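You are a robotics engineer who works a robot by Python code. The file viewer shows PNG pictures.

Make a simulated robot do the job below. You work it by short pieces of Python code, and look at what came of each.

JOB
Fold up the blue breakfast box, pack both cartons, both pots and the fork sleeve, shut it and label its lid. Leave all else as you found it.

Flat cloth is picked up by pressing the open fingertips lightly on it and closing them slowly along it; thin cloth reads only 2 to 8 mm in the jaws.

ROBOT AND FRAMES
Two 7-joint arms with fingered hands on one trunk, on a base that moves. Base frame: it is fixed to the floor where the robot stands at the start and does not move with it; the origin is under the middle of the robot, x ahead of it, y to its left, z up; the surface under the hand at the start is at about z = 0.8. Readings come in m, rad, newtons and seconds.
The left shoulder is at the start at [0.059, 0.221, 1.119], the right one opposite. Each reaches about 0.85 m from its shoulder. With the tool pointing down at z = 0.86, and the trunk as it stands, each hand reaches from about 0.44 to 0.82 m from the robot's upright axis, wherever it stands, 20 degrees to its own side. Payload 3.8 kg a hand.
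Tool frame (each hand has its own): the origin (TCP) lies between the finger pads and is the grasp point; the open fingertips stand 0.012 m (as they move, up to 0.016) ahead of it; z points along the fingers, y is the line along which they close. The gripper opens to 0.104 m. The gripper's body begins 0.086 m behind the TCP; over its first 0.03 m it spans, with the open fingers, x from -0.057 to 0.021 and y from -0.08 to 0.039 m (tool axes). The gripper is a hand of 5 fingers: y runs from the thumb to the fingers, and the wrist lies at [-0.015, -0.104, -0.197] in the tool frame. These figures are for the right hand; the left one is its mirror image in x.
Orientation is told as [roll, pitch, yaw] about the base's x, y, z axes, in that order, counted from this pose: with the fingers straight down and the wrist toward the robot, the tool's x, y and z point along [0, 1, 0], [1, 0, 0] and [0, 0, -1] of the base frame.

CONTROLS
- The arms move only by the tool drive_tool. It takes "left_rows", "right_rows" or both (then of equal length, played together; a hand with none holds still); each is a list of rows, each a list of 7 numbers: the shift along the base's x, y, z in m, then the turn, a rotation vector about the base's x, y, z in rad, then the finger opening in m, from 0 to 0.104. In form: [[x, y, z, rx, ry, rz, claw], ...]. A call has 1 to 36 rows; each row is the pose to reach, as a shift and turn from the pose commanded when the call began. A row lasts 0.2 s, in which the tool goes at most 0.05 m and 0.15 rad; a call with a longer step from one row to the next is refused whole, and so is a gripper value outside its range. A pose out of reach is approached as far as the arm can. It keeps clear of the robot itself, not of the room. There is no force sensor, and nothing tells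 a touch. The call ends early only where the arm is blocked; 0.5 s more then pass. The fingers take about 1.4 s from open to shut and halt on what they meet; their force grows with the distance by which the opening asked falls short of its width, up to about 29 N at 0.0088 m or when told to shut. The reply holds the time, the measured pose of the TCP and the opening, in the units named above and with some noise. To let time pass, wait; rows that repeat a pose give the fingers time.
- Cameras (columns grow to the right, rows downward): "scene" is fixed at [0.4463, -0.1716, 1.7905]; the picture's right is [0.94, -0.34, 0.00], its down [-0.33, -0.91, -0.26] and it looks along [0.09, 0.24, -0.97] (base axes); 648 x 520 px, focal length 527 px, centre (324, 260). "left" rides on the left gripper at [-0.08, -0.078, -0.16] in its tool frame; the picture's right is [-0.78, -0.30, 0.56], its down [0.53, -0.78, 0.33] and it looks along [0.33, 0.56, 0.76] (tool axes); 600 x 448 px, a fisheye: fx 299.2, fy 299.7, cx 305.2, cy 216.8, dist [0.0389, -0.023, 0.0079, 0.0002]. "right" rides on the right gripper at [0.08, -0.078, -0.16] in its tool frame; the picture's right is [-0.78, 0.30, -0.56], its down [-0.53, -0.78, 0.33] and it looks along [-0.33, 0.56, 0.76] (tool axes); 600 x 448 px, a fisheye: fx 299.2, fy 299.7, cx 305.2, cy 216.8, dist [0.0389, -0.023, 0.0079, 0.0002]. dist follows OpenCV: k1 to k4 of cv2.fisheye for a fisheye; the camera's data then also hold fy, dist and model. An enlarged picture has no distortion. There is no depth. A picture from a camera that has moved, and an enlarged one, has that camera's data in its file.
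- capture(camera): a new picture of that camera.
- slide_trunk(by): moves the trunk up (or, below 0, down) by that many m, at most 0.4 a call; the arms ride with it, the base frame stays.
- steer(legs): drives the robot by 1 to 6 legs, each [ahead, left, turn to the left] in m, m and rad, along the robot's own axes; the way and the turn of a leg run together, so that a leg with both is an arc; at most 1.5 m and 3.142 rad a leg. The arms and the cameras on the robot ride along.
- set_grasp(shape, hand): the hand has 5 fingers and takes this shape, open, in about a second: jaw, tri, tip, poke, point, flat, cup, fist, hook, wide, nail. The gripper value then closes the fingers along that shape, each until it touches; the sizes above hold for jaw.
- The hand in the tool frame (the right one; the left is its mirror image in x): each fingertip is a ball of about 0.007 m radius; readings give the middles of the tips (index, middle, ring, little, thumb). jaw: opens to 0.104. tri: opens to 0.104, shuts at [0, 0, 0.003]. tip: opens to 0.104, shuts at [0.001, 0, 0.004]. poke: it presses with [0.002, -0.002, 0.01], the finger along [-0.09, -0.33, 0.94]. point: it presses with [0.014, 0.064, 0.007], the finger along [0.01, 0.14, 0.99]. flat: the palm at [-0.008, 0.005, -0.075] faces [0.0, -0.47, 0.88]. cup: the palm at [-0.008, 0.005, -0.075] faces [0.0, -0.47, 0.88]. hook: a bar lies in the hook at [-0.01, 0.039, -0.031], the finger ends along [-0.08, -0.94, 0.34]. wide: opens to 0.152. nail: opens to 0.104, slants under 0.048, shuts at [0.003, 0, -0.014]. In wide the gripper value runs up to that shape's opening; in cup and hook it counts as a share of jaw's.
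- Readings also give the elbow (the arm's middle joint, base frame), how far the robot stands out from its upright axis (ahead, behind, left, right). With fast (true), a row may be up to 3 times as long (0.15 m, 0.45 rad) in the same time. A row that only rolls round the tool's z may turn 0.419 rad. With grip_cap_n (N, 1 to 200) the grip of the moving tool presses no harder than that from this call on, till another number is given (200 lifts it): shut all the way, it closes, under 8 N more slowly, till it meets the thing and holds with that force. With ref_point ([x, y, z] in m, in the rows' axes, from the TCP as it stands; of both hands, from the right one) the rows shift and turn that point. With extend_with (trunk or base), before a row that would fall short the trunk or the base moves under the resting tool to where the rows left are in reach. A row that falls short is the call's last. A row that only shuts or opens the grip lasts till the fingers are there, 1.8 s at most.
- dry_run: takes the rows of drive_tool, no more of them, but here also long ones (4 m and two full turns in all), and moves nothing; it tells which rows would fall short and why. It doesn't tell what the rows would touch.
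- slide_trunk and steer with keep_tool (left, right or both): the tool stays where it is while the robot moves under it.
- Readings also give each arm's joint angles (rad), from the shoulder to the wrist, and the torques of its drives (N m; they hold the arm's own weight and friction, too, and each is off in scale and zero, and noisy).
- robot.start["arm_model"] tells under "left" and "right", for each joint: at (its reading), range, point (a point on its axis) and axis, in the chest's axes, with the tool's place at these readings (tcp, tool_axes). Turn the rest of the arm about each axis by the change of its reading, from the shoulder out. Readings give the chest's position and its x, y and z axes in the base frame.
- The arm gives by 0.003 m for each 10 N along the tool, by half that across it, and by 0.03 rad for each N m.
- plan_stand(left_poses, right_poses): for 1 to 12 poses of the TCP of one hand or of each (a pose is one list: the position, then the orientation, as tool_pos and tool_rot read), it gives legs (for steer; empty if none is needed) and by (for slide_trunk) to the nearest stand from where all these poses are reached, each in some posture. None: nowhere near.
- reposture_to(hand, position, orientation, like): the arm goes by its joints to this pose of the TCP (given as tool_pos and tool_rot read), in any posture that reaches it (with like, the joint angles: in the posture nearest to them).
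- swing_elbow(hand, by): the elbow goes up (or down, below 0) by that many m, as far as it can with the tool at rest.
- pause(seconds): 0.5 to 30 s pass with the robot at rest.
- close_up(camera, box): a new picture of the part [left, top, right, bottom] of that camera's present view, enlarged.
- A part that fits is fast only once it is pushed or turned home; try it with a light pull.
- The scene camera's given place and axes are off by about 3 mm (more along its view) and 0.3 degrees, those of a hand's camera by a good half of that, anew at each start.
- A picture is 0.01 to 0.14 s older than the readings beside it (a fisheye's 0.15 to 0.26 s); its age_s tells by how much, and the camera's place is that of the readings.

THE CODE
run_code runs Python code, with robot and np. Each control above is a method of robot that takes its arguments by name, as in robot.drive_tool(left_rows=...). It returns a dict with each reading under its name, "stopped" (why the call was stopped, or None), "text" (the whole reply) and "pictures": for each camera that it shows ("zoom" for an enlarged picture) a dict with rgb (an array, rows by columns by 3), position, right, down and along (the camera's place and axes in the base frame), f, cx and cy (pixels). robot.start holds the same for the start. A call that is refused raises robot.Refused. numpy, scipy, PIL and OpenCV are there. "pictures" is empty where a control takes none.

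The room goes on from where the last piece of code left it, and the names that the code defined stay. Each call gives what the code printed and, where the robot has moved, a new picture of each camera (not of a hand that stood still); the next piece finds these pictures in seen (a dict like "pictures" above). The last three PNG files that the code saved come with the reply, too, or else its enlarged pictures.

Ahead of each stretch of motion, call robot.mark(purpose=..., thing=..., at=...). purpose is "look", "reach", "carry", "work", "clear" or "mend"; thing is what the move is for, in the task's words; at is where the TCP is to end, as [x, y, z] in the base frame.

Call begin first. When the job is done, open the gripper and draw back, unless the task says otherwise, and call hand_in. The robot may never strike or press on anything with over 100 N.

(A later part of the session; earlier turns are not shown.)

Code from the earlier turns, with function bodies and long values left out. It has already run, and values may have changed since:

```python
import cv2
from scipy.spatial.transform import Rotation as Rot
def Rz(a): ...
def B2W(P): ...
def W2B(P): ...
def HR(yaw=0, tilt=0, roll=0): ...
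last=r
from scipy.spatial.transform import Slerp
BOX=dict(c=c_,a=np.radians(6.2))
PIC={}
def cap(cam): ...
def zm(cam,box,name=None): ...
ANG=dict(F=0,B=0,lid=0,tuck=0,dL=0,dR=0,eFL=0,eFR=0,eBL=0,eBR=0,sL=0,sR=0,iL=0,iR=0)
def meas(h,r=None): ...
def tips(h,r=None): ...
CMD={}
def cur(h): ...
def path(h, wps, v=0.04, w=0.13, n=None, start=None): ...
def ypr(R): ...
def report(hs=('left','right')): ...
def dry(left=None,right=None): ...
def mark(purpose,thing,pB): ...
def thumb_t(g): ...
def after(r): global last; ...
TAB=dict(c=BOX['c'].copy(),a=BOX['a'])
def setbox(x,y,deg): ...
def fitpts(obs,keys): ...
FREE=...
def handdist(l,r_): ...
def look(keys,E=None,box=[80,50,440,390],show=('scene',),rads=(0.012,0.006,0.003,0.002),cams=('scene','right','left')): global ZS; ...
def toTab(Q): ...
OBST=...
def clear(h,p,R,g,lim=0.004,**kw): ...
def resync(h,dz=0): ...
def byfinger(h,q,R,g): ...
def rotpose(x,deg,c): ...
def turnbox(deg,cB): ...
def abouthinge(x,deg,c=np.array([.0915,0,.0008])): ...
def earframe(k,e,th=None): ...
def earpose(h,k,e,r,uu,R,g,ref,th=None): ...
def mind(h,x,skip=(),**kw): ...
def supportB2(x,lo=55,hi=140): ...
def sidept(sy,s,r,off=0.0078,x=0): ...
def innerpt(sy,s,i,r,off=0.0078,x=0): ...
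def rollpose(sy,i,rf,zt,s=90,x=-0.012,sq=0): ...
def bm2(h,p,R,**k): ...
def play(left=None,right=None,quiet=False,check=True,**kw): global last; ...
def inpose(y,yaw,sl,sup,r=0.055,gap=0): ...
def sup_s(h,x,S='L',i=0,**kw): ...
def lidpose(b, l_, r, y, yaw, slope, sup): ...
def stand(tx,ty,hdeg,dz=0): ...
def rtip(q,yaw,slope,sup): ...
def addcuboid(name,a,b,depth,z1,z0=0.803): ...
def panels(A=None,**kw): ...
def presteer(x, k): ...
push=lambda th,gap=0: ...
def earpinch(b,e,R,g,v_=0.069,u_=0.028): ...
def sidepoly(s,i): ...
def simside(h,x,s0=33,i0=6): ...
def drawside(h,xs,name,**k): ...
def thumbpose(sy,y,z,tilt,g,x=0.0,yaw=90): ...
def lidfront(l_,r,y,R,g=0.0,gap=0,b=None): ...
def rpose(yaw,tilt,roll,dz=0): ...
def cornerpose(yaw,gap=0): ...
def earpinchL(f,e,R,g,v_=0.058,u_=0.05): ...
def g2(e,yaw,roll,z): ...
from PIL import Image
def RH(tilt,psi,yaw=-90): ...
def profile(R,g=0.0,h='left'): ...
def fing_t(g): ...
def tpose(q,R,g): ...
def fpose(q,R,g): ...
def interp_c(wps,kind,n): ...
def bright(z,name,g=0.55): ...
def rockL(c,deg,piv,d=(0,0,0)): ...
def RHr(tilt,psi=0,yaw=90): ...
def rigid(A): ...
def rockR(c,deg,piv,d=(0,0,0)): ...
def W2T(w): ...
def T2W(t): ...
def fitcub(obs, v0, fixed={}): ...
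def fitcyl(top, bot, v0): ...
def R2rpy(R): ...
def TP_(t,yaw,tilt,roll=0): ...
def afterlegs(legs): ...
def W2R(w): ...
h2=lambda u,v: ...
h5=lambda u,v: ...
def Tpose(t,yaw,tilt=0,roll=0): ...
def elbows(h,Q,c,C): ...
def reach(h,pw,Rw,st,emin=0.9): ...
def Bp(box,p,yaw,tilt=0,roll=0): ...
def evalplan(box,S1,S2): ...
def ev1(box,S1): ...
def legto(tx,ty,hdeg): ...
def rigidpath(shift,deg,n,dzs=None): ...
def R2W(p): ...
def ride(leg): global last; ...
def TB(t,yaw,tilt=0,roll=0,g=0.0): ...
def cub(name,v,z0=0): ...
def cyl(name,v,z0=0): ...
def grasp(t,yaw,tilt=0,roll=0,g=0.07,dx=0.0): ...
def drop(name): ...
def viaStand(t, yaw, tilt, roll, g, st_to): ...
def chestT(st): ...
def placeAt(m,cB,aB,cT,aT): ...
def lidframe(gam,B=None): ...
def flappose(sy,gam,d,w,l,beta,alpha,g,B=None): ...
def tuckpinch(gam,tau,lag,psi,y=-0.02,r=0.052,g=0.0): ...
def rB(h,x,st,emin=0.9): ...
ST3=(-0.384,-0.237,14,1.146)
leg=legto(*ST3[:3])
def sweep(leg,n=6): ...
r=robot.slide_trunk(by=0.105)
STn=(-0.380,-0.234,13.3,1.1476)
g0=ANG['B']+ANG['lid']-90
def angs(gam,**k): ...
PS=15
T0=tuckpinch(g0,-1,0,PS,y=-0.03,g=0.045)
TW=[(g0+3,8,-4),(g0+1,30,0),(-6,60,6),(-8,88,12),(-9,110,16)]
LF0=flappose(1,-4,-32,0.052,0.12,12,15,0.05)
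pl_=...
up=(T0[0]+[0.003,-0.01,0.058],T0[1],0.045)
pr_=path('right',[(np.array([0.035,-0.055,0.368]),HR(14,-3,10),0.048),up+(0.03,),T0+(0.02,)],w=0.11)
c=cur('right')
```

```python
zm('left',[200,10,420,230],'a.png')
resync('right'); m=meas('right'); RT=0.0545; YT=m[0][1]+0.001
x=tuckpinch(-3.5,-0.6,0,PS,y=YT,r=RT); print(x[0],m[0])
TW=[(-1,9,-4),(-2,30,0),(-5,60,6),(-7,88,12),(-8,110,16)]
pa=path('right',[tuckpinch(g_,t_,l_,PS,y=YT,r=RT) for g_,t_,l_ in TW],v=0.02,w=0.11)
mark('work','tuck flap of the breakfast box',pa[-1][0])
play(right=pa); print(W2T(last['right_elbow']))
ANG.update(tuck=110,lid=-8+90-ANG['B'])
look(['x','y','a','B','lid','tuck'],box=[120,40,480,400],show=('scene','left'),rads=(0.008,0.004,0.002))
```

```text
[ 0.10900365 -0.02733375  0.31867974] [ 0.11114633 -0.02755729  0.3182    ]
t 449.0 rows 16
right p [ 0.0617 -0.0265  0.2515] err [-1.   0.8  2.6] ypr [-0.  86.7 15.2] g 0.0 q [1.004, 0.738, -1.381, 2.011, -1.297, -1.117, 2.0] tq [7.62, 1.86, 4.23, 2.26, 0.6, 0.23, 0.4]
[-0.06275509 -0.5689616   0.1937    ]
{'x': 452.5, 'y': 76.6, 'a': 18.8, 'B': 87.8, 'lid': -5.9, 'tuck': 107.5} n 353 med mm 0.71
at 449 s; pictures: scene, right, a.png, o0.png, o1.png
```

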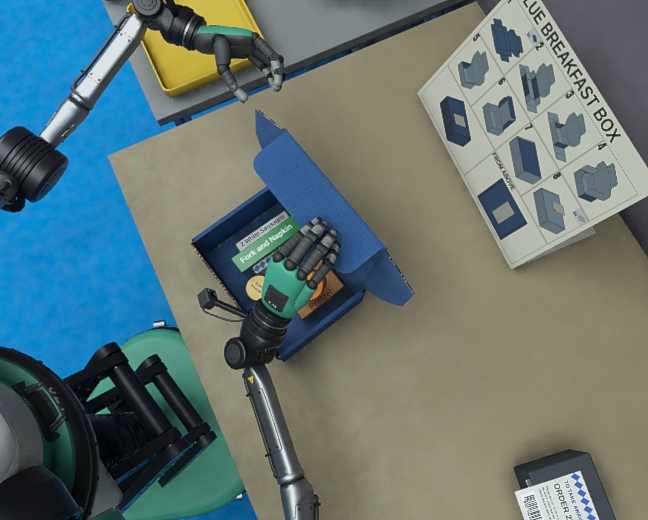

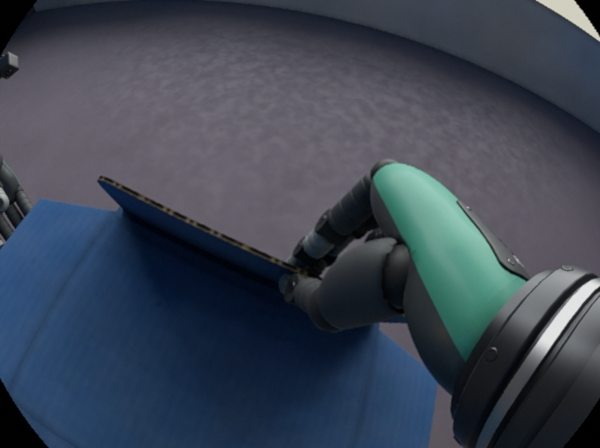

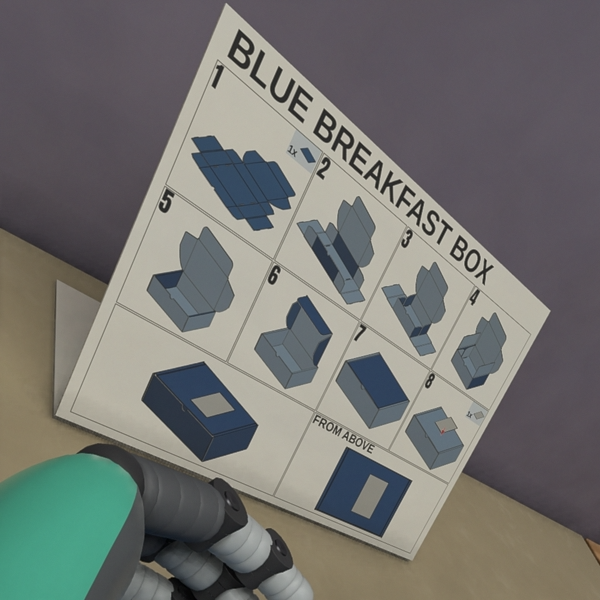

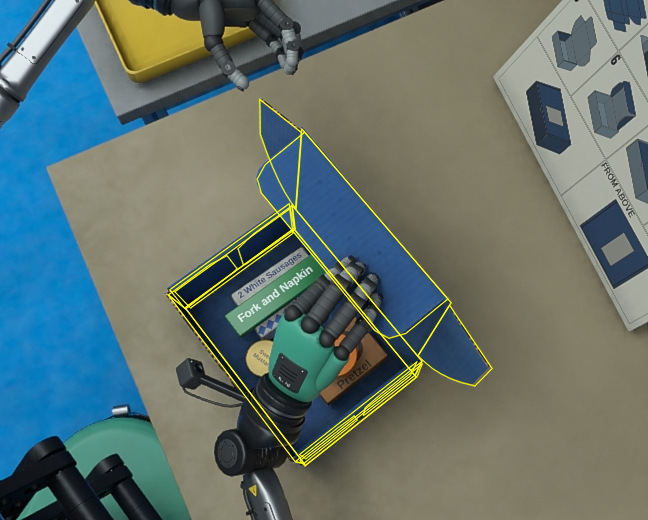

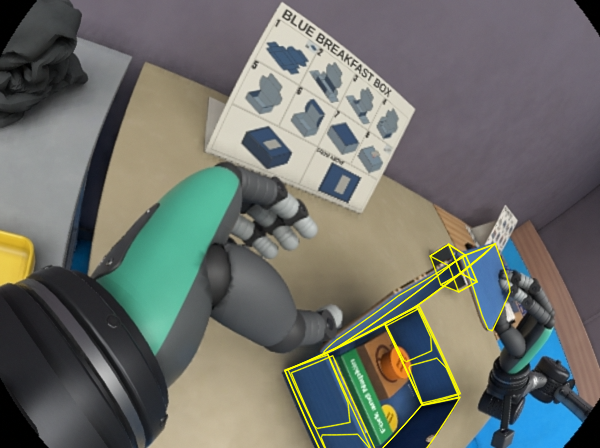

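```python
gam=ANG['B']+ANG['lid']-90; print(gam)
LFW=[(-26,.05,12,.05,0.03),(5,.05,13,.05,0.018),(35,.048,16,.048,0.016),(65,.045,20,.046,0.016),(90,.042,23,.044,0.014),(106,.04,25,.042,0.012)]
W=[flappose(1,gam,d_,w_,0.118,be,15,g_)+(v_,) for d_,w_,be,g_,v_ in LFW]
for (d_,*_),x in zip(LFW,W): print(d_,x[0].round(3),rB('left',x,STn),clear('left',*x[:3],lim=0.008,dL=max(d_,0)),handdist(x,cur('right')))
pa=path('left',W)
print([mind('left',x) for x in pa[:5]])
mark('work','left dust flap of the breakfast box',pa[-1][0])
play(left=pa); print(tips('left').round(3))
ANG.update(dL=104)
look(['x','y','a','B','lid','tuck','dL'],box=[120,40,480,400],show=('scene','left','right'),rads=(0.008,0.004,0.002))
```

```text
-8.087563095224496
-26 [0.172 0.159 0.192] 0.79 [] (np.float64(0.19), 'th', 'idx')
5 [0.147 0.168 0.195] 0.79 ['dL/th1 -1'] (np.float64(0.19), 'th', 'idx')
35 [0.122 0.16  0.199] 0.8 ['dL/th -1'] (np.float64(0.177), 'idx', 'idx')
65 [0.104 0.14  0.201] 0.78 ['dL/th -1'] (np.float64(0.15), 'idx', 'idx')
90 [0.098 0.121 0.202] 0.75 ['lid/idx 3', 'dL/th -1'] (np.float64(0.129), 'idx', 'idx')
106 [0.098 0.109 0.202] 0.73 ['lid/idx 1', 'dL/th -1'] (np.float64(0.118), 'idx', 'idx')
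[(0.021, 'dL/th'), (0.017, 'dL/th1'), (0.018, 'dL/th1'), (0.014, 'dL/th1'), (-0.005, 'dL/th1')]
t 451.9 rows 12
left p [0.0984 0.1071 0.2043] err [ 0.1 -1.8  2.1] ypr [-25.3  -7.2 -78.3] g 0.0396 q [0.932, 0.408, -0.258, 1.138, 1.765, -1.429, 0.319] tq [16.15, 2.17, 4.07, 6.37, 1.36, -0.12, -0.15]
[[0.121 0.091 0.207]
 [0.121 0.094 0.189]
 [0.124 0.101 0.175]
 [0.131 0.114 0.161]
 [0.076 0.114 0.206]]
{'x': 439.8, 'y': 76.2, 'a': 19.8, 'B': 85.6, 'lid': -2.4, 'tuck': 106.9, 'dL': 110.2} n 130 med mm 0.94
at 452 s; pictures: scene, right, left, o0.png, o1.png, o2.png
```

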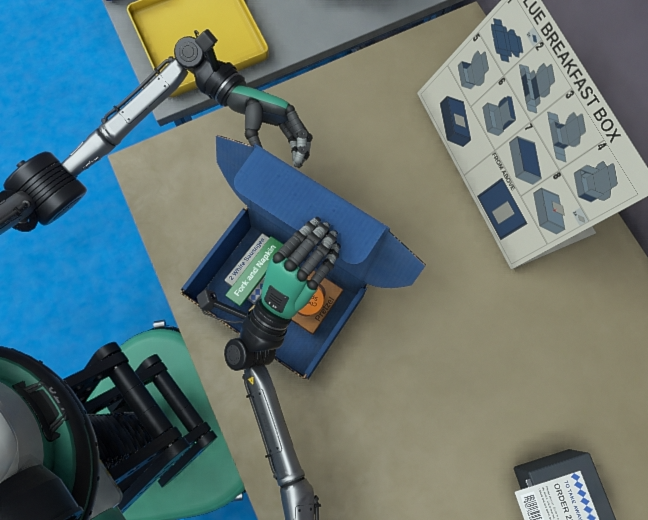

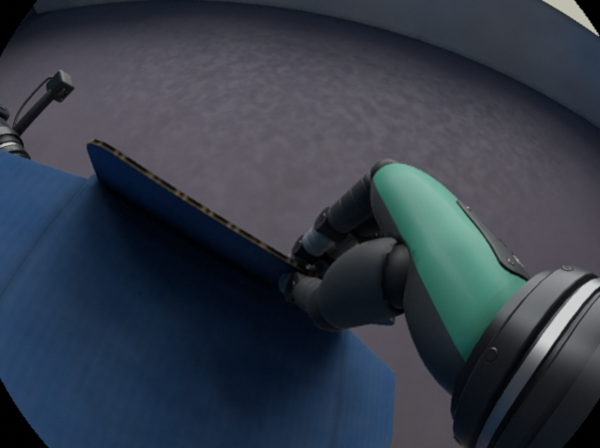

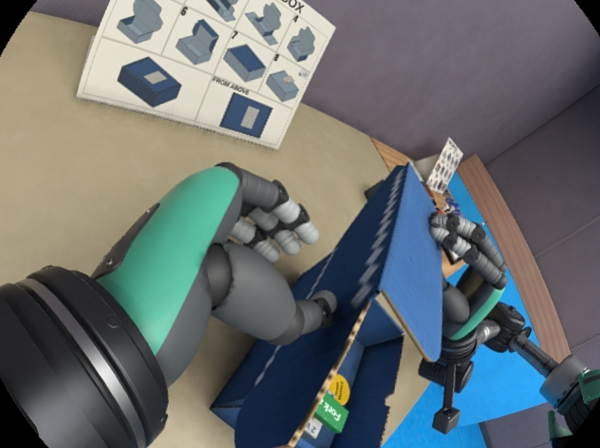

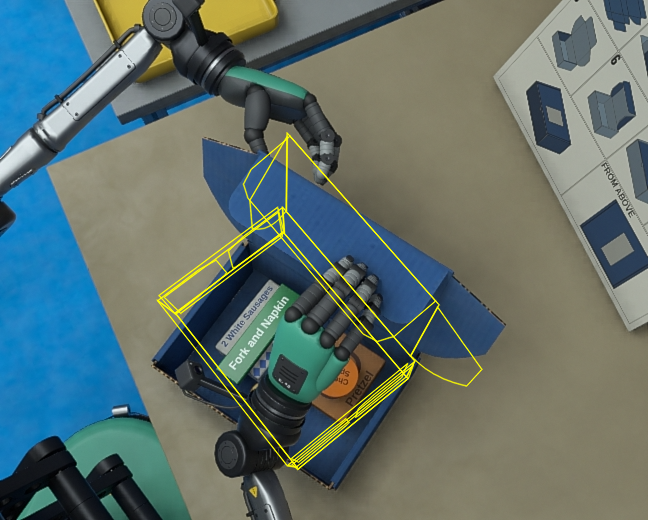

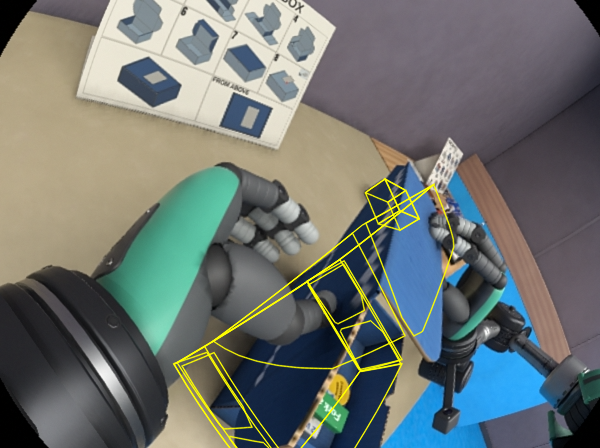

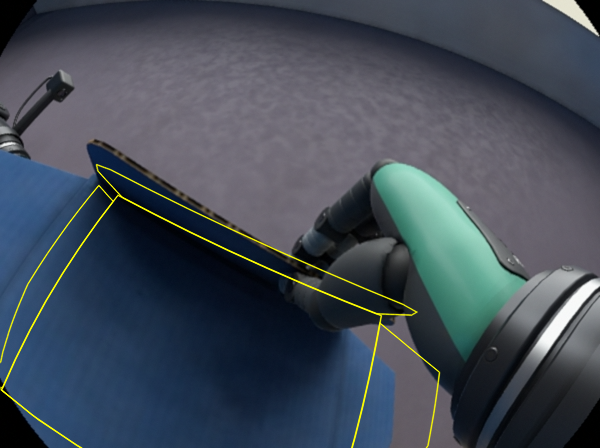

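```python
zs=zm('scene',[160,110,450,390],'a.png')
setbox(0.4525,0.0766,18.8); ANG.update(B=87.8,lid=-5.9,tuck=107.5,dL=15)
cB=np.r_[meas('right')[0][:2],0]; turnbox(21,cB)
S=PIC['scene']
obs=[(S,181,290,('F',2)),(S,305,378,('F',1)),(S,217,136,('dL',7)),(S,425,265,('dR',7)),(S,389,228,('lid',1)),(S,366,288,('B',1))]
fitpts(obs,['x','y','a','dL','lid'])
look(['x','y','a','B','lid','tuck','dL','F'],box=[120,40,480,400],show=('scene','left','right'),rads=(0.004,0.002))
report(); print(tips('left').round(3),tips('right').round(3))
```

```text
{'x': np.float64(432.2), 'y': np.float64(42.0), 'a': np.float64(35.8), 'dL': np.float64(4.6), 'lid': np.float64(-14.6)} res mm [2.5 3.5 2.9 3.3 2.7 4.5]
{'x': 433.3, 'y': 39.2, 'a': 36.5, 'B': 86.1, 'lid': -11.5, 'tuck': 110.9, 'dL': 2.9, 'F': 86.2} n 340 med mm 0.57
left p [0.164  0.0906 0.2043] err [-0.5 -1.7  2.1] ypr [-43.   -7.2 -78.3] g 0.0396 q [0.932, 0.408, -0.258, 1.138, 1.765, -1.429, 0.319] tq [16.15, 2.17, 4.07, 6.37, 1.36, -0.12, -0.15]
right p [ 0.0895 -0.0272  0.2514] err [-2.5  0.6  2.5] ypr [-18.5  86.3  18.2] g 0.0 q [1.004, 0.745, -1.384, 2.014, -1.297, -1.112, 2.012] tq [9.52, 2.27, 6.04, 1.95, 0.3, -0.31, 0.1]
[[0.181 0.069 0.207]
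 [0.182 0.071 0.189]
 [0.186 0.077 0.175]
 [0.197 0.088 0.161]
 [0.145 0.104 0.206]] [[ 0.094 -0.025  0.254]
 [ 0.095 -0.04   0.255]
 [ 0.09  -0.056  0.255]
 [ 0.078 -0.071  0.253]
 [ 0.091 -0.026  0.243]]
at 452 s; pictures: o0.png, o1.png, o2.png
```

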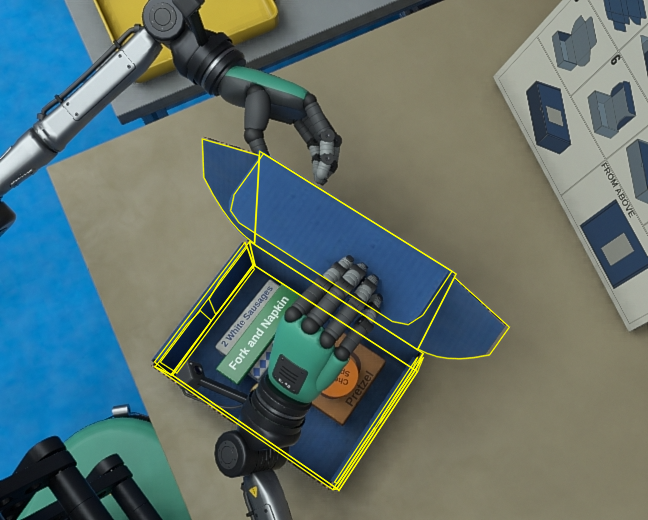

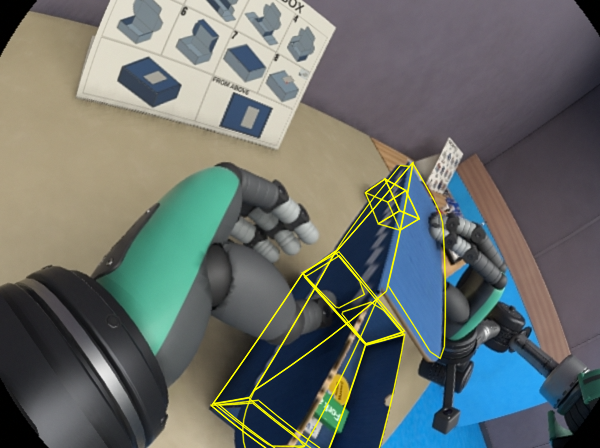

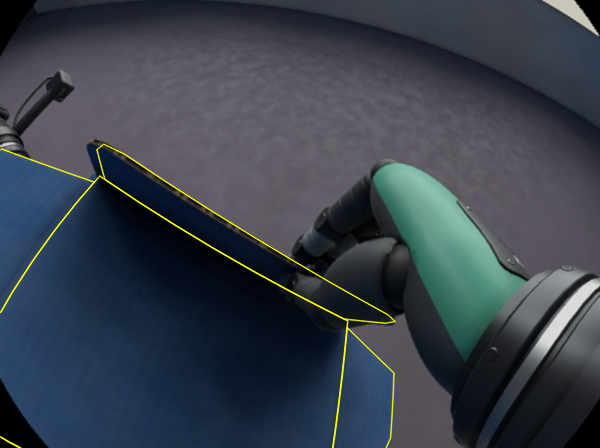

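```python
print(OBST)
for c in ('scene','right','left'): cap(c)
zm('scene',[120,40,480,400],'a.png')
Image.fromarray(PIC['left']['rgb']).save('b.png'); Image.fromarray(PIC['right']['rgb']).save('c.png')
report()
```

```text
{'table': ([-0.128, -1.2, -0.035], [0.76, 0.266, -0.001]), 'grey': ([-0.003, 0.298, -0.035], [0.76, 1.2, 0.0]), 'tray': ([0.03, 0.328, 0], [0.283, 0.6, 0.033]), 'card': ([0.495, -0.3, 0], [0.7, 0.15, 0.3])}
left p [0.164  0.0906 0.2043] err [-0.5 -1.7  2.1] ypr [-43.   -7.2 -78.3] g 0.0396 q [0.932, 0.408, -0.258, 1.138, 1.765, -1.429, 0.319] tq [16.15, 2.17, 4.07, 6.37, 1.36, -0.12, -0.15]
right p [ 0.0895 -0.0272  0.2514] err [-2.5  0.6  2.5] ypr [-18.5  86.3  18.2] g 0.0 q [1.004, 0.745, -1.384, 2.014, -1.297, -1.112, 2.012] tq [9.52, 2.27, 6.04, 1.95, 0.3, -0.31, 0.1]
at 452 s; pictures: a.png, b.png, c.png
```

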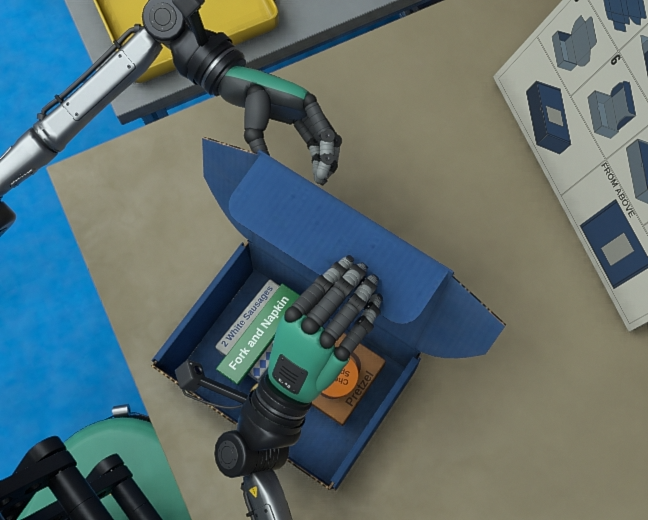

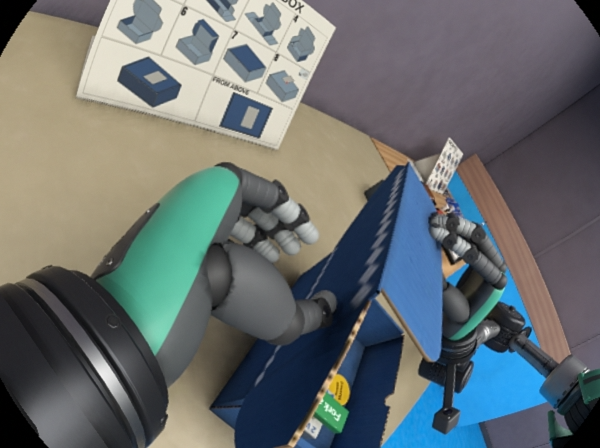

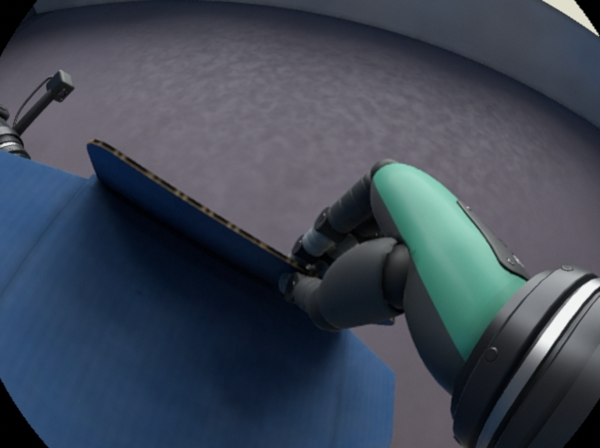

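```python
P=panels()
for k in ('lid','dL','dR','tuck'): print(k,P[k].round(3).tolist())
print(tips('left').round(4)); print(tips('right').round(4))
print(last['left_elbow'],last['right_elbow'])
```

```text
lid [[0.097, -0.122, 0.083], [0.145, -0.122, 0.255], [0.145, 0.122, 0.255], [0.097, 0.122, 0.083]]
dL [[0.098, 0.122, 0.085], [0.098, 0.134, 0.088], [0.099, 0.146, 0.094], [0.101, 0.158, 0.103], [0.104, 0.171, 0.118], [0.109, 0.183, 0.135], [0.114, 0.196, 0.159], [0.132, 0.196, 0.224], [0.143, 0.122, 0.248]]
dR [[0.098, -0.122, 0.085], [0.099, -0.134, 0.087], [0.101, -0.146, 0.093], [0.103, -0.158, 0.103], [0.108, -0.171, 0.117], [0.113, -0.183, 0.134], [0.119, -0.196, 0.157], [0.138, -0.196, 0.223], [0.143, -0.122, 0.248]]
tuck [[0.145, -0.117, 0.255], [0.091, -0.117, 0.25], [0.075, -0.11, 0.248], [0.069, -0.095, 0.248], [0.069, 0.095, 0.248], [0.075, 0.11, 0.248], [0.091, 0.117, 0.25], [0.145, 0.117, 0.255]]
[[0.1806 0.069  0.2068]
 [0.1819 0.0713 0.189 ]
 [0.1861 0.077  0.1748]
 [0.1969 0.0879 0.1606]
 [0.145  0.1042 0.2065]]
[[ 0.0942 -0.0246  0.2545]
 [ 0.0946 -0.0395  0.2552]
 [ 0.0902 -0.0557  0.2547]
 [ 0.0775 -0.0707  0.253 ]
 [ 0.091  -0.0263  0.2427]]
[0.126, 0.3107, 0.9752] [0.3453, -0.3868, 0.9972]
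at 452 s; pictures: none, as the robot has not moved
```

```python
def fframe(sy,gam,beta,alpha):
    o,el,en=lidframe(gam); ey=np.array([0,sy,0.]); b,a=np.radians([beta,alpha])
    z0=-np.cos(b)*ey+np.sin(b)*en; y=-np.sin(b)*ey-np.cos(b)*en; z=z0*np.cos(a)-el*np.sin(a); return np.c_[np.cross(y,z),y,z]
def fpoint(sy,gam,d,w,l,off=0):
    o,el,en=lidframe(gam); ey=np.array([0,sy,0.]); d=np.radians(d)
    return o+ey*0.122+el*l+w*(np.cos(d)*ey+np.sin(d)*en)+off*(np.sin(d)*ey-np.cos(d)*en)
def flappinch(sy,gam,d,w,l,beta,alpha,g=0.0):
    R=fframe(sy,gam,beta,alpha); return (fpoint(sy,gam,d,w,l)-R@[0,0,0.003],R,g)
def flapfing(sy,gam,d,w,l,beta,alpha,g):
    R=fframe(sy,gam,beta,alpha); return (fpoint(sy,gam,d,w,l,0.0078)-R@fing_t(g),R,g)
HS=(('left',1),('right',-1))
B0=(BOX['c'].copy(),BOX['a'])
print('now', [[(al,b,rB(h,flappinch(sy,-5,0,0.05,0.12,b,al),STn)) for b in (-10,0,10,20,30)] for h,sy in HS for al in (0,15)])
turnbox(-17,np.array([0.11,0,0])); print(BOX, W2R(BOX['c']))
for h,sy in HS:
  for al in (0,15,25):
    print(h,al,[(d,b,rB(h,flappinch(sy,-8,d,0.05,0.12,b,al),STn)) for d,b in ((0,0),(30,30),(45,35),(60,40),(60,50))],[(d,b,rB(h,flapfing(sy,-8,d,0.05,0.12,b,al,0.05),STn)) for d,b in ((90,30),(115,30))])
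for h,sy in HS: print(h,[(gm,rB(h,flappose(sy,gm,100,0.04,0.118,25,15,0.04),STn)) for gm in (-5,15,30,45,58)])
BOX['c'],BOX['a']=B0[0].copy(),B0[1]
```

```text
now [[(0, -10, 0.24), (0, 0, 0.37), (0, 10, 0.51), (0, 20, 0.67), (0, 30, 0.84)], [(15, -10, 0.19), (15, 0, 0.31), (15, 10, 0.45), (15, 20, 0.61), (15, 30, 0.78)], [(0, -10, 0.94), (0, 0, 0.76), (0, 10, 0.56), (0, 20, -1), (0, 30, -1)], [(15, -10, 0.97), (15, 0, 0.81), (15, 10, 0.6), (15, 20, -1), (15, 30, -1)]]
{'c': array([0.41805484, 0.06792452, 0.8038    ]), 'a': np.float64(0.3405134859396451)} [0.45181588 0.00445623 0.8038    ]
left 0 [(0, 0, 0.84), (30, 30, 0.59), (45, 35, 0.51), (60, 40, 0.47), (60, 50, 0.27)] [(90, 30, 0.65), (115, 30, 0.69)]
left 15 [(0, 0, 0.8), (30, 30, 0.6), (45, 35, 0.55), (60, 40, 0.5), (60, 50, 0.32)] [(90, 30, 0.66), (115, 30, 0.69)]
left 25 [(0, 0, 0.79), (30, 30, 0.63), (45, 35, 0.58), (60, 40, 0.55), (60, 50, 0.39)] [(90, 30, 0.69), (115, 30, 0.72)]
right 0 [(0, 0, 0.82), (30, 30, 0.61), (45, 35, 0.53), (60, 40, 0.48), (60, 50, 0.3)] [(90, 30, 0.67), (115, 30, 0.71)]
right 15 [(0, 0, 0.79), (30, 30, 0.61), (45, 35, 0.57), (60, 40, 0.52), (60, 50, 0.34)] [(90, 30, 0.68), (115, 30, 0.71)]
right 25 [(0, 0, 0.77), (30, 30, 0.65), (45, 35, 0.59), (60, 40, 0.57), (60, 50, 0.41)] [(90, 30, 0.7), (115, 30, 0.73)]
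left [(-5, 0.78), (15, 0.83), (30, 0.73), (45, 0.66), (58, 0.66)]
right [(-5, 0.8), (15, 0.84), (30, 0.72), (45, 0.65), (58, 0.65)]
at 452 s; pictures: none, as the robot has not moved
```

```python
def tuckpt(gam,tau,r,y,off=0):
    o,el,en=lidframe(gam); t=np.radians(tau); u=np.cos(t)*el+np.sin(t)*en; n=np.sin(t)*el-np.cos(t)*en
    return o+el*0.179+r*u+off*n+[0,y,0]
def tuckthumb(gam,tau,r,y,tilt,g,yaw=0,roll=0):
    R=HR(yaw,tilt,roll); return (tuckpt(gam,tau,r,y,0.0078)-R@thumb_t(g),R,g)
for dx in (0,0.04):
    turnbox(-17,np.array([0.11,0,0])); BOX['c']=B2W([dx,0,0])
    for y in (-0.03,-0.06):
      for yaw in (0,15):
        print(dx,y,yaw,[(gm,ta,ti,rB('right',tuckthumb(gm,ta,0.045,y,ti,g,yaw),STn)) for gm,ta,ti,g in ((58,55,0,0.055),(58,80,20,0.05),(58,108,39,0.041),(70,105,30,0.041))], rB('right',(np.array([-0.06,y,0.09]),HR(yaw,20,0),0.04),STn))
    BOX['c'],BOX['a']=B0[0].copy(),B0[1]
```

```text
0 -0.03 0 [(58, 55, 0, 0.17), (58, 80, 20, 0.01), (58, 108, 39, -1), (70, 105, 30, 0.03)] 0.08
0 -0.03 15 [(58, 55, 0, 0.15), (58, 80, 20, -1), (58, 108, 39, -1), (70, 105, 30, -1)] 0.01
0 -0.06 0 [(58, 55, 0, 0.11), (58, 80, 20, -1), (58, 108, 39, -1), (70, 105, 30, -1)] 0.01
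0 -0.06 15 [(58, 55, 0, 0.09), (58, 80, 20, -1), (58, 108, 39, -1), (70, 105, 30, -1)] -1
0.04 -0.03 0 [(58, 55, 0, 0.29), (58, 80, 20, 0.12), (58, 108, 39, 0.09), (70, 105, 30, 0.12)] 0.18
0.04 -0.03 15 [(58, 55, 0, 0.28), (58, 80, 20, 0.07), (58, 108, 39, 0.01), (70, 105, 30, 0.06)] 0.12
0.04 -0.06 0 [(58, 55, 0, 0.23), (58, 80, 20, 0.05), (58, 108, 39, 0.02), (70, 105, 30, 0.06)] 0.11
0.04 -0.06 15 [(58, 55, 0, 0.22), (58, 80, 20, 0.01), (58, 108, 39, -1), (70, 105, 30, 0.01)] 0.07
at 452 s; pictures: none, as the robot has not moved
```

```python
def standfor(dist,lat=0,dh=0,z=1.1476):
    t=toTab(np.array([-dist,lat,0])); return (t[0],t[1],np.degrees(BOX['a']-TAB['a'])+dh,z)
for dist in (0.52,0.56,0.60):
    st=standfor(dist); print(dist,np.round(st,3))
    print('  pinch',[(d,b,rB('left',flappinch(1,-8,d,0.05,0.12,b,15),st)) for d,b in ((0,0),(30,30),(45,35),(60,40))],[(d,b,rB('left',flapfing(1,-8,d,0.05,0.12,b,15,0.05),st)) for d,b in ((90,30),(115,30))])
    print('  corner',[(gm,rB('left',flappose(1,gm,100,0.04,0.118,25,15,0.04),st)) for gm in (-5,15,30,45,58)])
    for yaw in (-15,0):
        print('  tuck',yaw,[(gm,ta,ti,rB('right',tuckthumb(gm,ta,0.045,-0.03,ti,g,yaw),st)) for gm,ta,ti,g in ((58,55,0,0.055),(58,80,20,0.05),(58,108,39,0.041),(70,105,30,0.041))], rB('right',(np.array([-0.06,-0.03,0.09]),HR(yaw,20,0),0.04),st))
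    print('  label',[(ti,rB('right',TB([0.27,-0.66,0.076],-9,ti),st)) for ti in (30,45,60,75)],[(ti,rB('right',(np.array([-0.05,0,0.1]),HR(0,ti,0),0),st)) for ti in (30,45,60,75)])
```

```text
0.52 [-0.378 -0.418 30.31   1.148]
  pinch [(0, 0, 1.06), (30, 30, 0.52), (45, 35, 0.43), (60, 40, 0.34)] [(90, 30, 0.62), (115, 30, 0.65)]
  corner [(-5, 0.73), (15, 0.8), (30, 0.84), (45, 0.84), (58, 0.79)]
  tuck -15 [(58, 55, 0, 0.4), (58, 80, 20, 0.27), (58, 108, 39, 0.16), (70, 105, 30, 0.28)] 0.35
  tuck 0 [(58, 55, 0, 0.37), (58, 80, 20, 0.19), (58, 108, 39, 0.15), (70, 105, 30, 0.18)] 0.24
  label [(30, 0.34), (45, 0.36), (60, 0.47), (75, 0.66)] [(30, 0.3), (45, 0.33), (60, 0.43), (75, 0.6)]
0.56 [-0.413 -0.438 30.31   1.148]
  pinch [(0, 0, 1.0), (30, 30, -1), (45, 35, -1), (60, 40, -1)] [(90, 30, 0.56), (115, 30, 0.6)]
  corner [(-5, 0.52), (15, 0.77), (30, 0.81), (45, 0.82), (58, 0.77)]
  tuck -15 [(58, 55, 0, 0.54), (58, 80, 20, 0.39), (58, 108, 39, 0.32), (70, 105, 30, 0.34)] 0.42
  tuck 0 [(58, 55, 0, 0.51), (58, 80, 20, 0.31), (58, 108, 39, 0.26), (70, 105, 30, 0.3)] 0.36
  label [(30, 0.45), (45, 0.46), (60, 0.57), (75, 0.75)] [(30, 0.41), (45, 0.43), (60, 0.53), (75, 0.67)]
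0.6 [-0.447 -0.458 30.31   1.148]
  pinch [(0, 0, 0.8), (30, 30, -1), (45, 35, -1), (60, 40, -1)] [(90, 30, -1), (115, 30, 0.28)]
  corner [(-5, -1), (15, 0.67), (30, 0.76), (45, 0.79), (58, 0.74)]
  tuck -15 [(58, 55, 0, 0.63), (58, 80, 20, 0.52), (58, 108, 39, 0.4), (70, 105, 30, 0.42)] 0.51
  tuck 0 [(58, 55, 0, 0.66), (58, 80, 20, 0.45), (58, 108, 39, 0.38), (70, 105, 30, 0.42)] 0.5
  label [(30, 0.57), (45, 0.58), (60, 0.68), (75, 0.83)] [(30, 0.54), (45, 0.54), (60, 0.63), (75, 0.73)]
at 452 s; pictures: none, as the robot has not moved
```

```python
print(last['text'][:2500])
p=cap('scene'); im=cv2.resize(p['rgb'],None,fx=1.6,fy=1.6,interpolation=cv2.INTER_CUBIC)
Image.fromarray(im).save('a.png')
```

```text
t: 451.9
left_tool_pos: [0.5112, 0.2096, 1.0081]
left_tool_rot: [-1.367, 0.126, -0.114]
left_finger_gap: 0.0396
left_shape: jaw
left_fingertips: [[-0.0067, 0.0264, 0.0032], [0.0112, 0.028, 0.0043], [0.0266, 0.029, 0.0002], [0.0434, 0.0312, -0.0119], [0.0001, -0.0232, 0.0031]]
left_joint angles: [0.932, 0.408, -0.258, 1.138, 1.765, -1.429, 0.319]
left_joint torques: [16.15, 2.17, 4.07, 6.37, 1.36, -0.12, -0.15]
left_elbow: [0.126, 0.3107, 0.9752]
right_tool_pos: [0.5215, 0.0706, 1.0552]
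right_tool_rot: [0.318, -1.507, 0.314]
right_finger_gap: 0.0
right_shape: jaw
right_fingertips: [[0.0027, 0.0033, 0.0045], [-0.0122, 0.0043, 0.0049], [-0.0284, 0.0039, 0.0006], [-0.0435, 0.0017, -0.0119], [0.0008, -0.0086, 0.002]]
right_joint angles: [1.004, 0.745, -1.384, 2.014, -1.297, -1.112, 2.012]
right_joint torques: [9.52, 2.27, 6.04, 1.95, 0.3, -0.31, 0.1]
right_elbow: [0.3453, -0.3868, 0.9972]
left joints allow a turn about the tool's z of: [0.873, -1.571]
trunk travel left (down, up): [-0.224, 0.232]
robot x, y, heading: [-0.0061, -0.0878, 0.342]
stands out: [0.666, 0.392, 0.393, 0.463]
chest position: [0.0023, -0.0853, 1.1515]
chest axes: [[0.9326, 0.332, -0.1414], [-0.3354, 0.9421, 0.0], [0.1333, 0.0474, 0.9899]]
at 452 s; pictures: a.png
```

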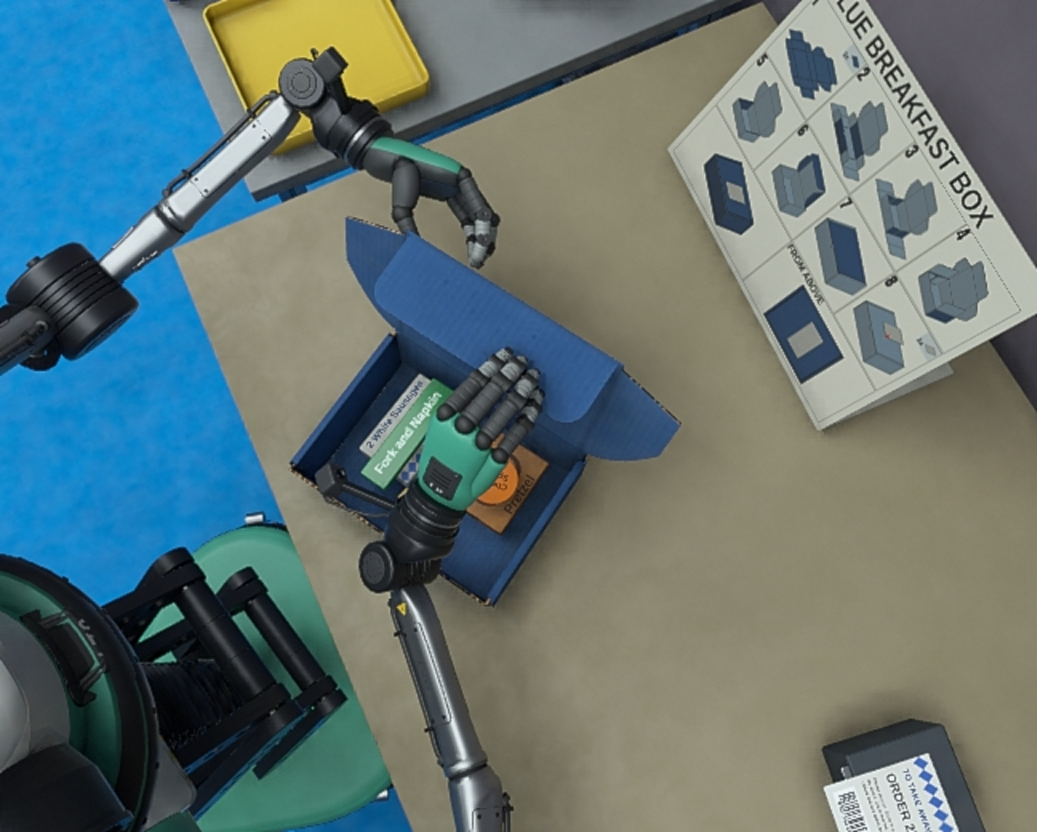

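```python
ST2=standfor(0.51); print(ST2)
def standW():
    x,y,hd=last['robot x, y, heading']; return np.array([x,y,0]),hd
def mapst(x,st):
    # box-frame pose that, ridden to the stand st, becomes x
    o2=T2W([st[0],st[1],0]); o2[2]=0; h2=np.radians(st[2])+TAB['a']; o1,h1=standW()
    pw=o1+Rz(h1-h2)@(B2W(x[0])-o2); return (W2B(pw),Rz(h1-h2)@x[1],x[2])
def ridden(x,leg,t):
    o1,h1=standW(); a=leg[2]*t
    M=np.eye(2) if abs(a)<1e-6 else np.array([[np.sin(a),-(1-np.cos(a))],[1-np.cos(a),np.sin(a)]])/a
    o2=o1+Rz(h1)@np.r_[M@np.array(leg[:2])*t,0]; return (W2B(o2+Rz(a)@(B2W(x[0])-o1)),Rz(a)@x[1],x[2])
hov={h:flappinch(sy,-5,0,0.125,0.12,0,15,0.06) for h,sy in HS}
pre={h:mapst(hov[h],ST2) for h in hov}; leg=legto(*ST2[:3]); print(leg)
for h in pre:
    print(h,pre[h][0].round(3),ypr(pre[h][1]),rB(h,pre[h],STn),[mind(h,ridden(pre[h],leg,t),lid=0,tuck=55) for t in np.linspace(0,1,7)])
pr,Rr,_=cur('right'); ft0=pr+Rr@fing_t(0)
def rrel(gam,tau,tilt,g):
    q=tuckpt(gam,tau,0.052,ft0[1],0.0055); return fpose(q,HR(0,tilt,0),g)
print(ft0,tuckpt(-15.4,111,0.052,ft0[1],0.0055))
w1=rrel(-13,85,79,0.012); w2=rrel(-7,55,70,0.035); w3=(w2[0]+[-0.04,-0.03,0.012],HR(5,70,5),0.045)
Rm=Slerp([0,1],Rot.from_matrix([w3[1],pre['right'][1]]))(0.6).as_matrix()
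w4=(np.array([0.02,-0.2,0.27]),Rm,0.055)
PR=path('right',[w1+(0.025,),w2+(0.025,),w3,w4,pre['right']])
pl,Rl,gl=cur('left')
PL=path('left',[(pl+[0.02,0.02,0],Rl,gl,0.02),pre['left']],v=0.025,w=0.07)
print(len(PR),len(PL))
print([mind('right',x,lid=0,tuck=55) for x in PR[4:]]); print([mind('left',x) for x in PL])
dry(PL,PR)
```

```text
(np.float64(-0.369542901096306), np.float64(-0.4125293743160987), np.float64(30.309985611628964), 1.1476)
[-0.05712739053630286, -0.17018601015272333, 0.2952194587786811]
left [0.235 0.219 0.203] [-16.9  -5.  -75. ] 0.95 [(0.092, 'dL/th'), (0.075, 'dL/th'), (0.059, 'dL/th'), (0.047, 'dL/th'), (0.041, 'dL/th'), (0.043, 'dL/th'), (0.052, 'dL/th')]
right [ 0.089 -0.259  0.203] [-16.9  -5.   75. ] 0.95 [(0.063, 'dR/idx'), (0.061, 'dR/idx'), (0.059, 'dR/idx'), (0.058, 'dR/idx'), (0.056, 'dR/idx'), (0.054, 'dR/idx'), (0.053, 'dR/idx')]
[ 0.09654578 -0.02802401  0.25560509] [ 0.09237266 -0.02802401  0.25557925]
18 9
[(-0.002, 'tuck/mid'), (-0.003, 'tuck/mid'), (0.003, 'tuck/idx'), (0.012, 'tuck/idx'), (0.029, 'tuck/idx'), (0.046, 'tuck/idx'), (0.061, 'tuck/idx'), (0.066, 'dR/ring'), (0.065, 'dR/mid'), (0.058, 'dR/mid'), (0.051, 'dR/idx'), (0.049, 'dR/idx'), (0.057, 'dR/idx'), (0.063, 'dR/idx')]
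[(0.009, 'lid/th'), (0.021, 'dL/th'), (0.03, 'dL/th'), (0.038, 'dL/th'), (0.045, 'dL/th'), (0.052, 'dL/th'), (0.057, 'dL/th'), (0.063, 'dL/th'), (0.066, 'dL/th')]
18 every row is in reach
left fingertips at the last pose, as now bent (base frame): [[0.518, 0.358, 1.011], [0.516, 0.362, 0.994], [0.513, 0.37, 0.98], [0.509, 0.385, 0.967], [0.469, 0.343, 1.01]]
right fingertips at the last pose, as now bent (base frame): [[0.662, -0.111, 1.006], [0.662, -0.114, 0.991], [0.664, -0.122, 0.977], [0.666, -0.138, 0.966], [0.651, -0.117, 1.006]]
at 452 s; pictures: scene
```

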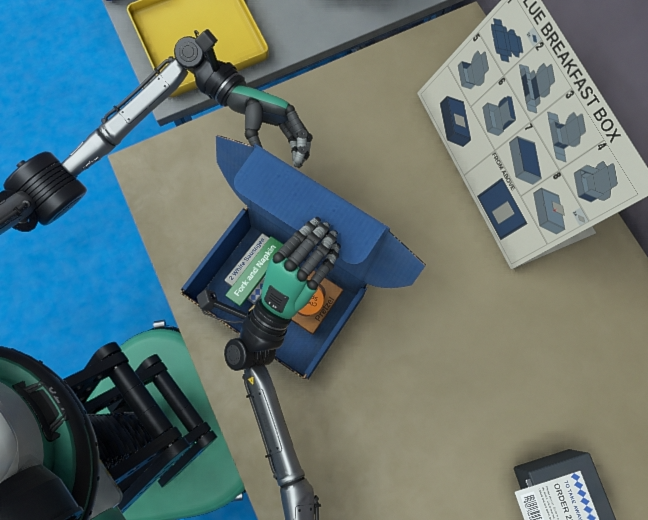

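```python
mark('clear','tuck flap of the lid',pre['right'][0])
play(left=PL,right=PR)
ANG.update(lid=0,tuck=55)
look(['x','y','a','B','lid','tuck','dL','dR'] if False else [],box=[120,40,480,400])
print(FREE)
```

```text
t 456.2 rows 18
left p [0.2319 0.2166 0.204 ] err [-3.  -2.1  1.1] ypr [-17.1  -4.9 -74.4] g 0.0582 q [0.724, 0.644, -0.07, 1.319, 1.714, -1.178, 0.41] tq [13.63, 6.21, 5.4, 5.16, 0.96, 0.67, -0.11]
right p [ 0.0886 -0.2598  0.2009] err [-0.9 -0.4 -2. ] ypr [-17.1  -5.2  75.3] g 0.0594 q [1.534, 1.131, -1.616, 1.312, -0.169, 0.716, 3.026] tq [13.91, 2.16, 8.52, 0.25, 0.59, -0.02, 0.09]
{'F': [1], 'eFL': [2, 3, 4], 'eFR': [2, 3, 4], 'eBL': [2, 3, 4], 'eBR': [2, 3, 4], 'dL': [1, 2, 3, 4, 5, 6, 7], 'dR': [1, 2, 3, 4, 5, 6, 7], 'tuck': [0, 1, 2, 3, 4, 5, 6], 'iL': [0, 1, 2], 'iR': [0, 1, 2]}
at 456 s; pictures: scene, right, left, o0.png
```

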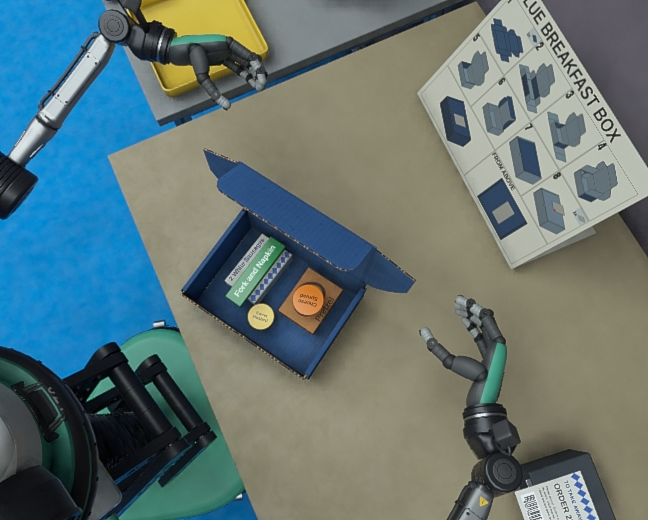

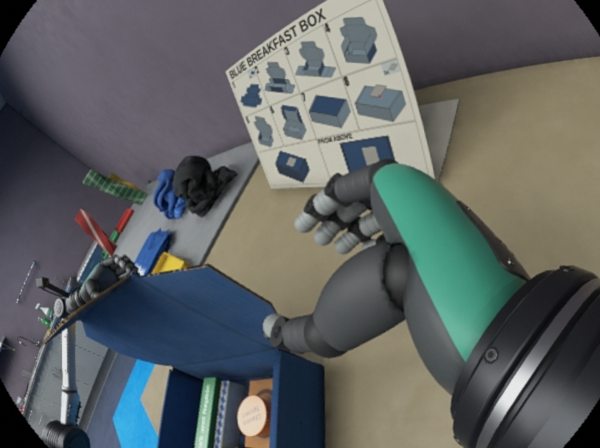

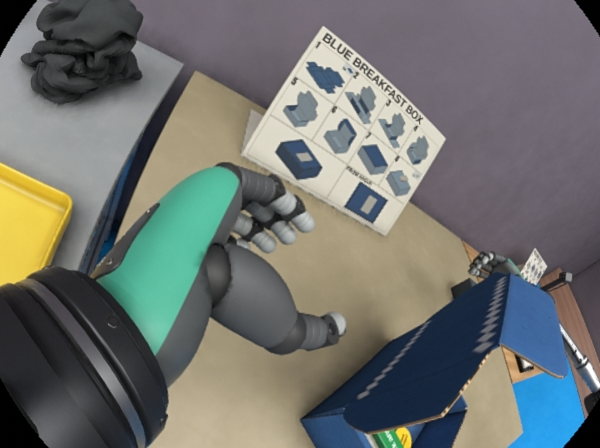

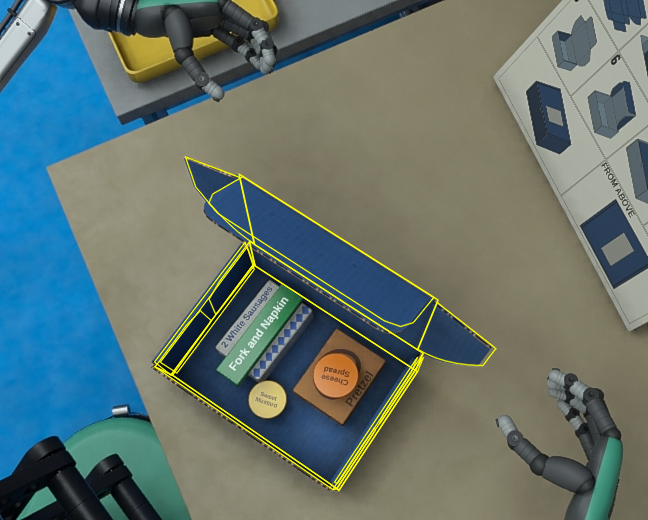

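```python
ANG['tuck']=63
look(['x','y','a','lid','tuck','dL','dR'],box=[120,40,480,400])
print([j['range'] for j in robot.start['arm_model']['right']['joints']] if 'joints' in robot.start['arm_model']['right'] else robot.start['arm_model']['right'])
print(last['right_elbow'])
```

```text
{'x': 433.2, 'y': 38.7, 'a': 36.6, 'lid': 0.7, 'tuck': 63.1, 'dL': 2.6, 'dR': -1.9} n 476 med mm 0.72
{'at': [0.97564, 1.13028, -0.64001, 2.14745, -2.18864, 1.45822, -2.35043], 'range': [[-1.15192, 2.96706], [-0.40143, 2.56563], [-2.56563, 2.56563], [0.03491, 2.51327], [-2.86234, 2.86234], [-2.00713, 2.00713], [-3.00197, 3.00197]], 'point': [[0.0397, -0.1521, 0.0002], [0.0397, -0.2211, 0.0002], [0.0706, -0.3003, -0.0207], [0.1693, -0.4777, -0.0589], [0.2512, -0.4219, -0.0135], [0.376, -0.2643, 0.0832], [0.4162, -0.2643, 0.0456]], 'axis': [[0.0, -1.0, 0.0], [-0.5604, 0.0, -0.8282], [0.3531, -0.9045, -0.2389], [-0.2663, -0.342, 0.9012], [0.5593, 0.7066, 0.4334], [-0.4857, 0.7031, -0.5194], [0.7303, -0.0001, -0.6831]], 'slides': [False, False, False, False, False, False, False], 'tcp': [0.5128, -0.2493, -0.0931], 'tool_axes': [[0.0001, 1.0, -0.0001], [0.9851, -0.0001, 0.1722], [0.1722, -0.0001, -0.9851]]}
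[0.3368, -0.4692, 1.1203]
at 456 s; pictures: o0.png
```

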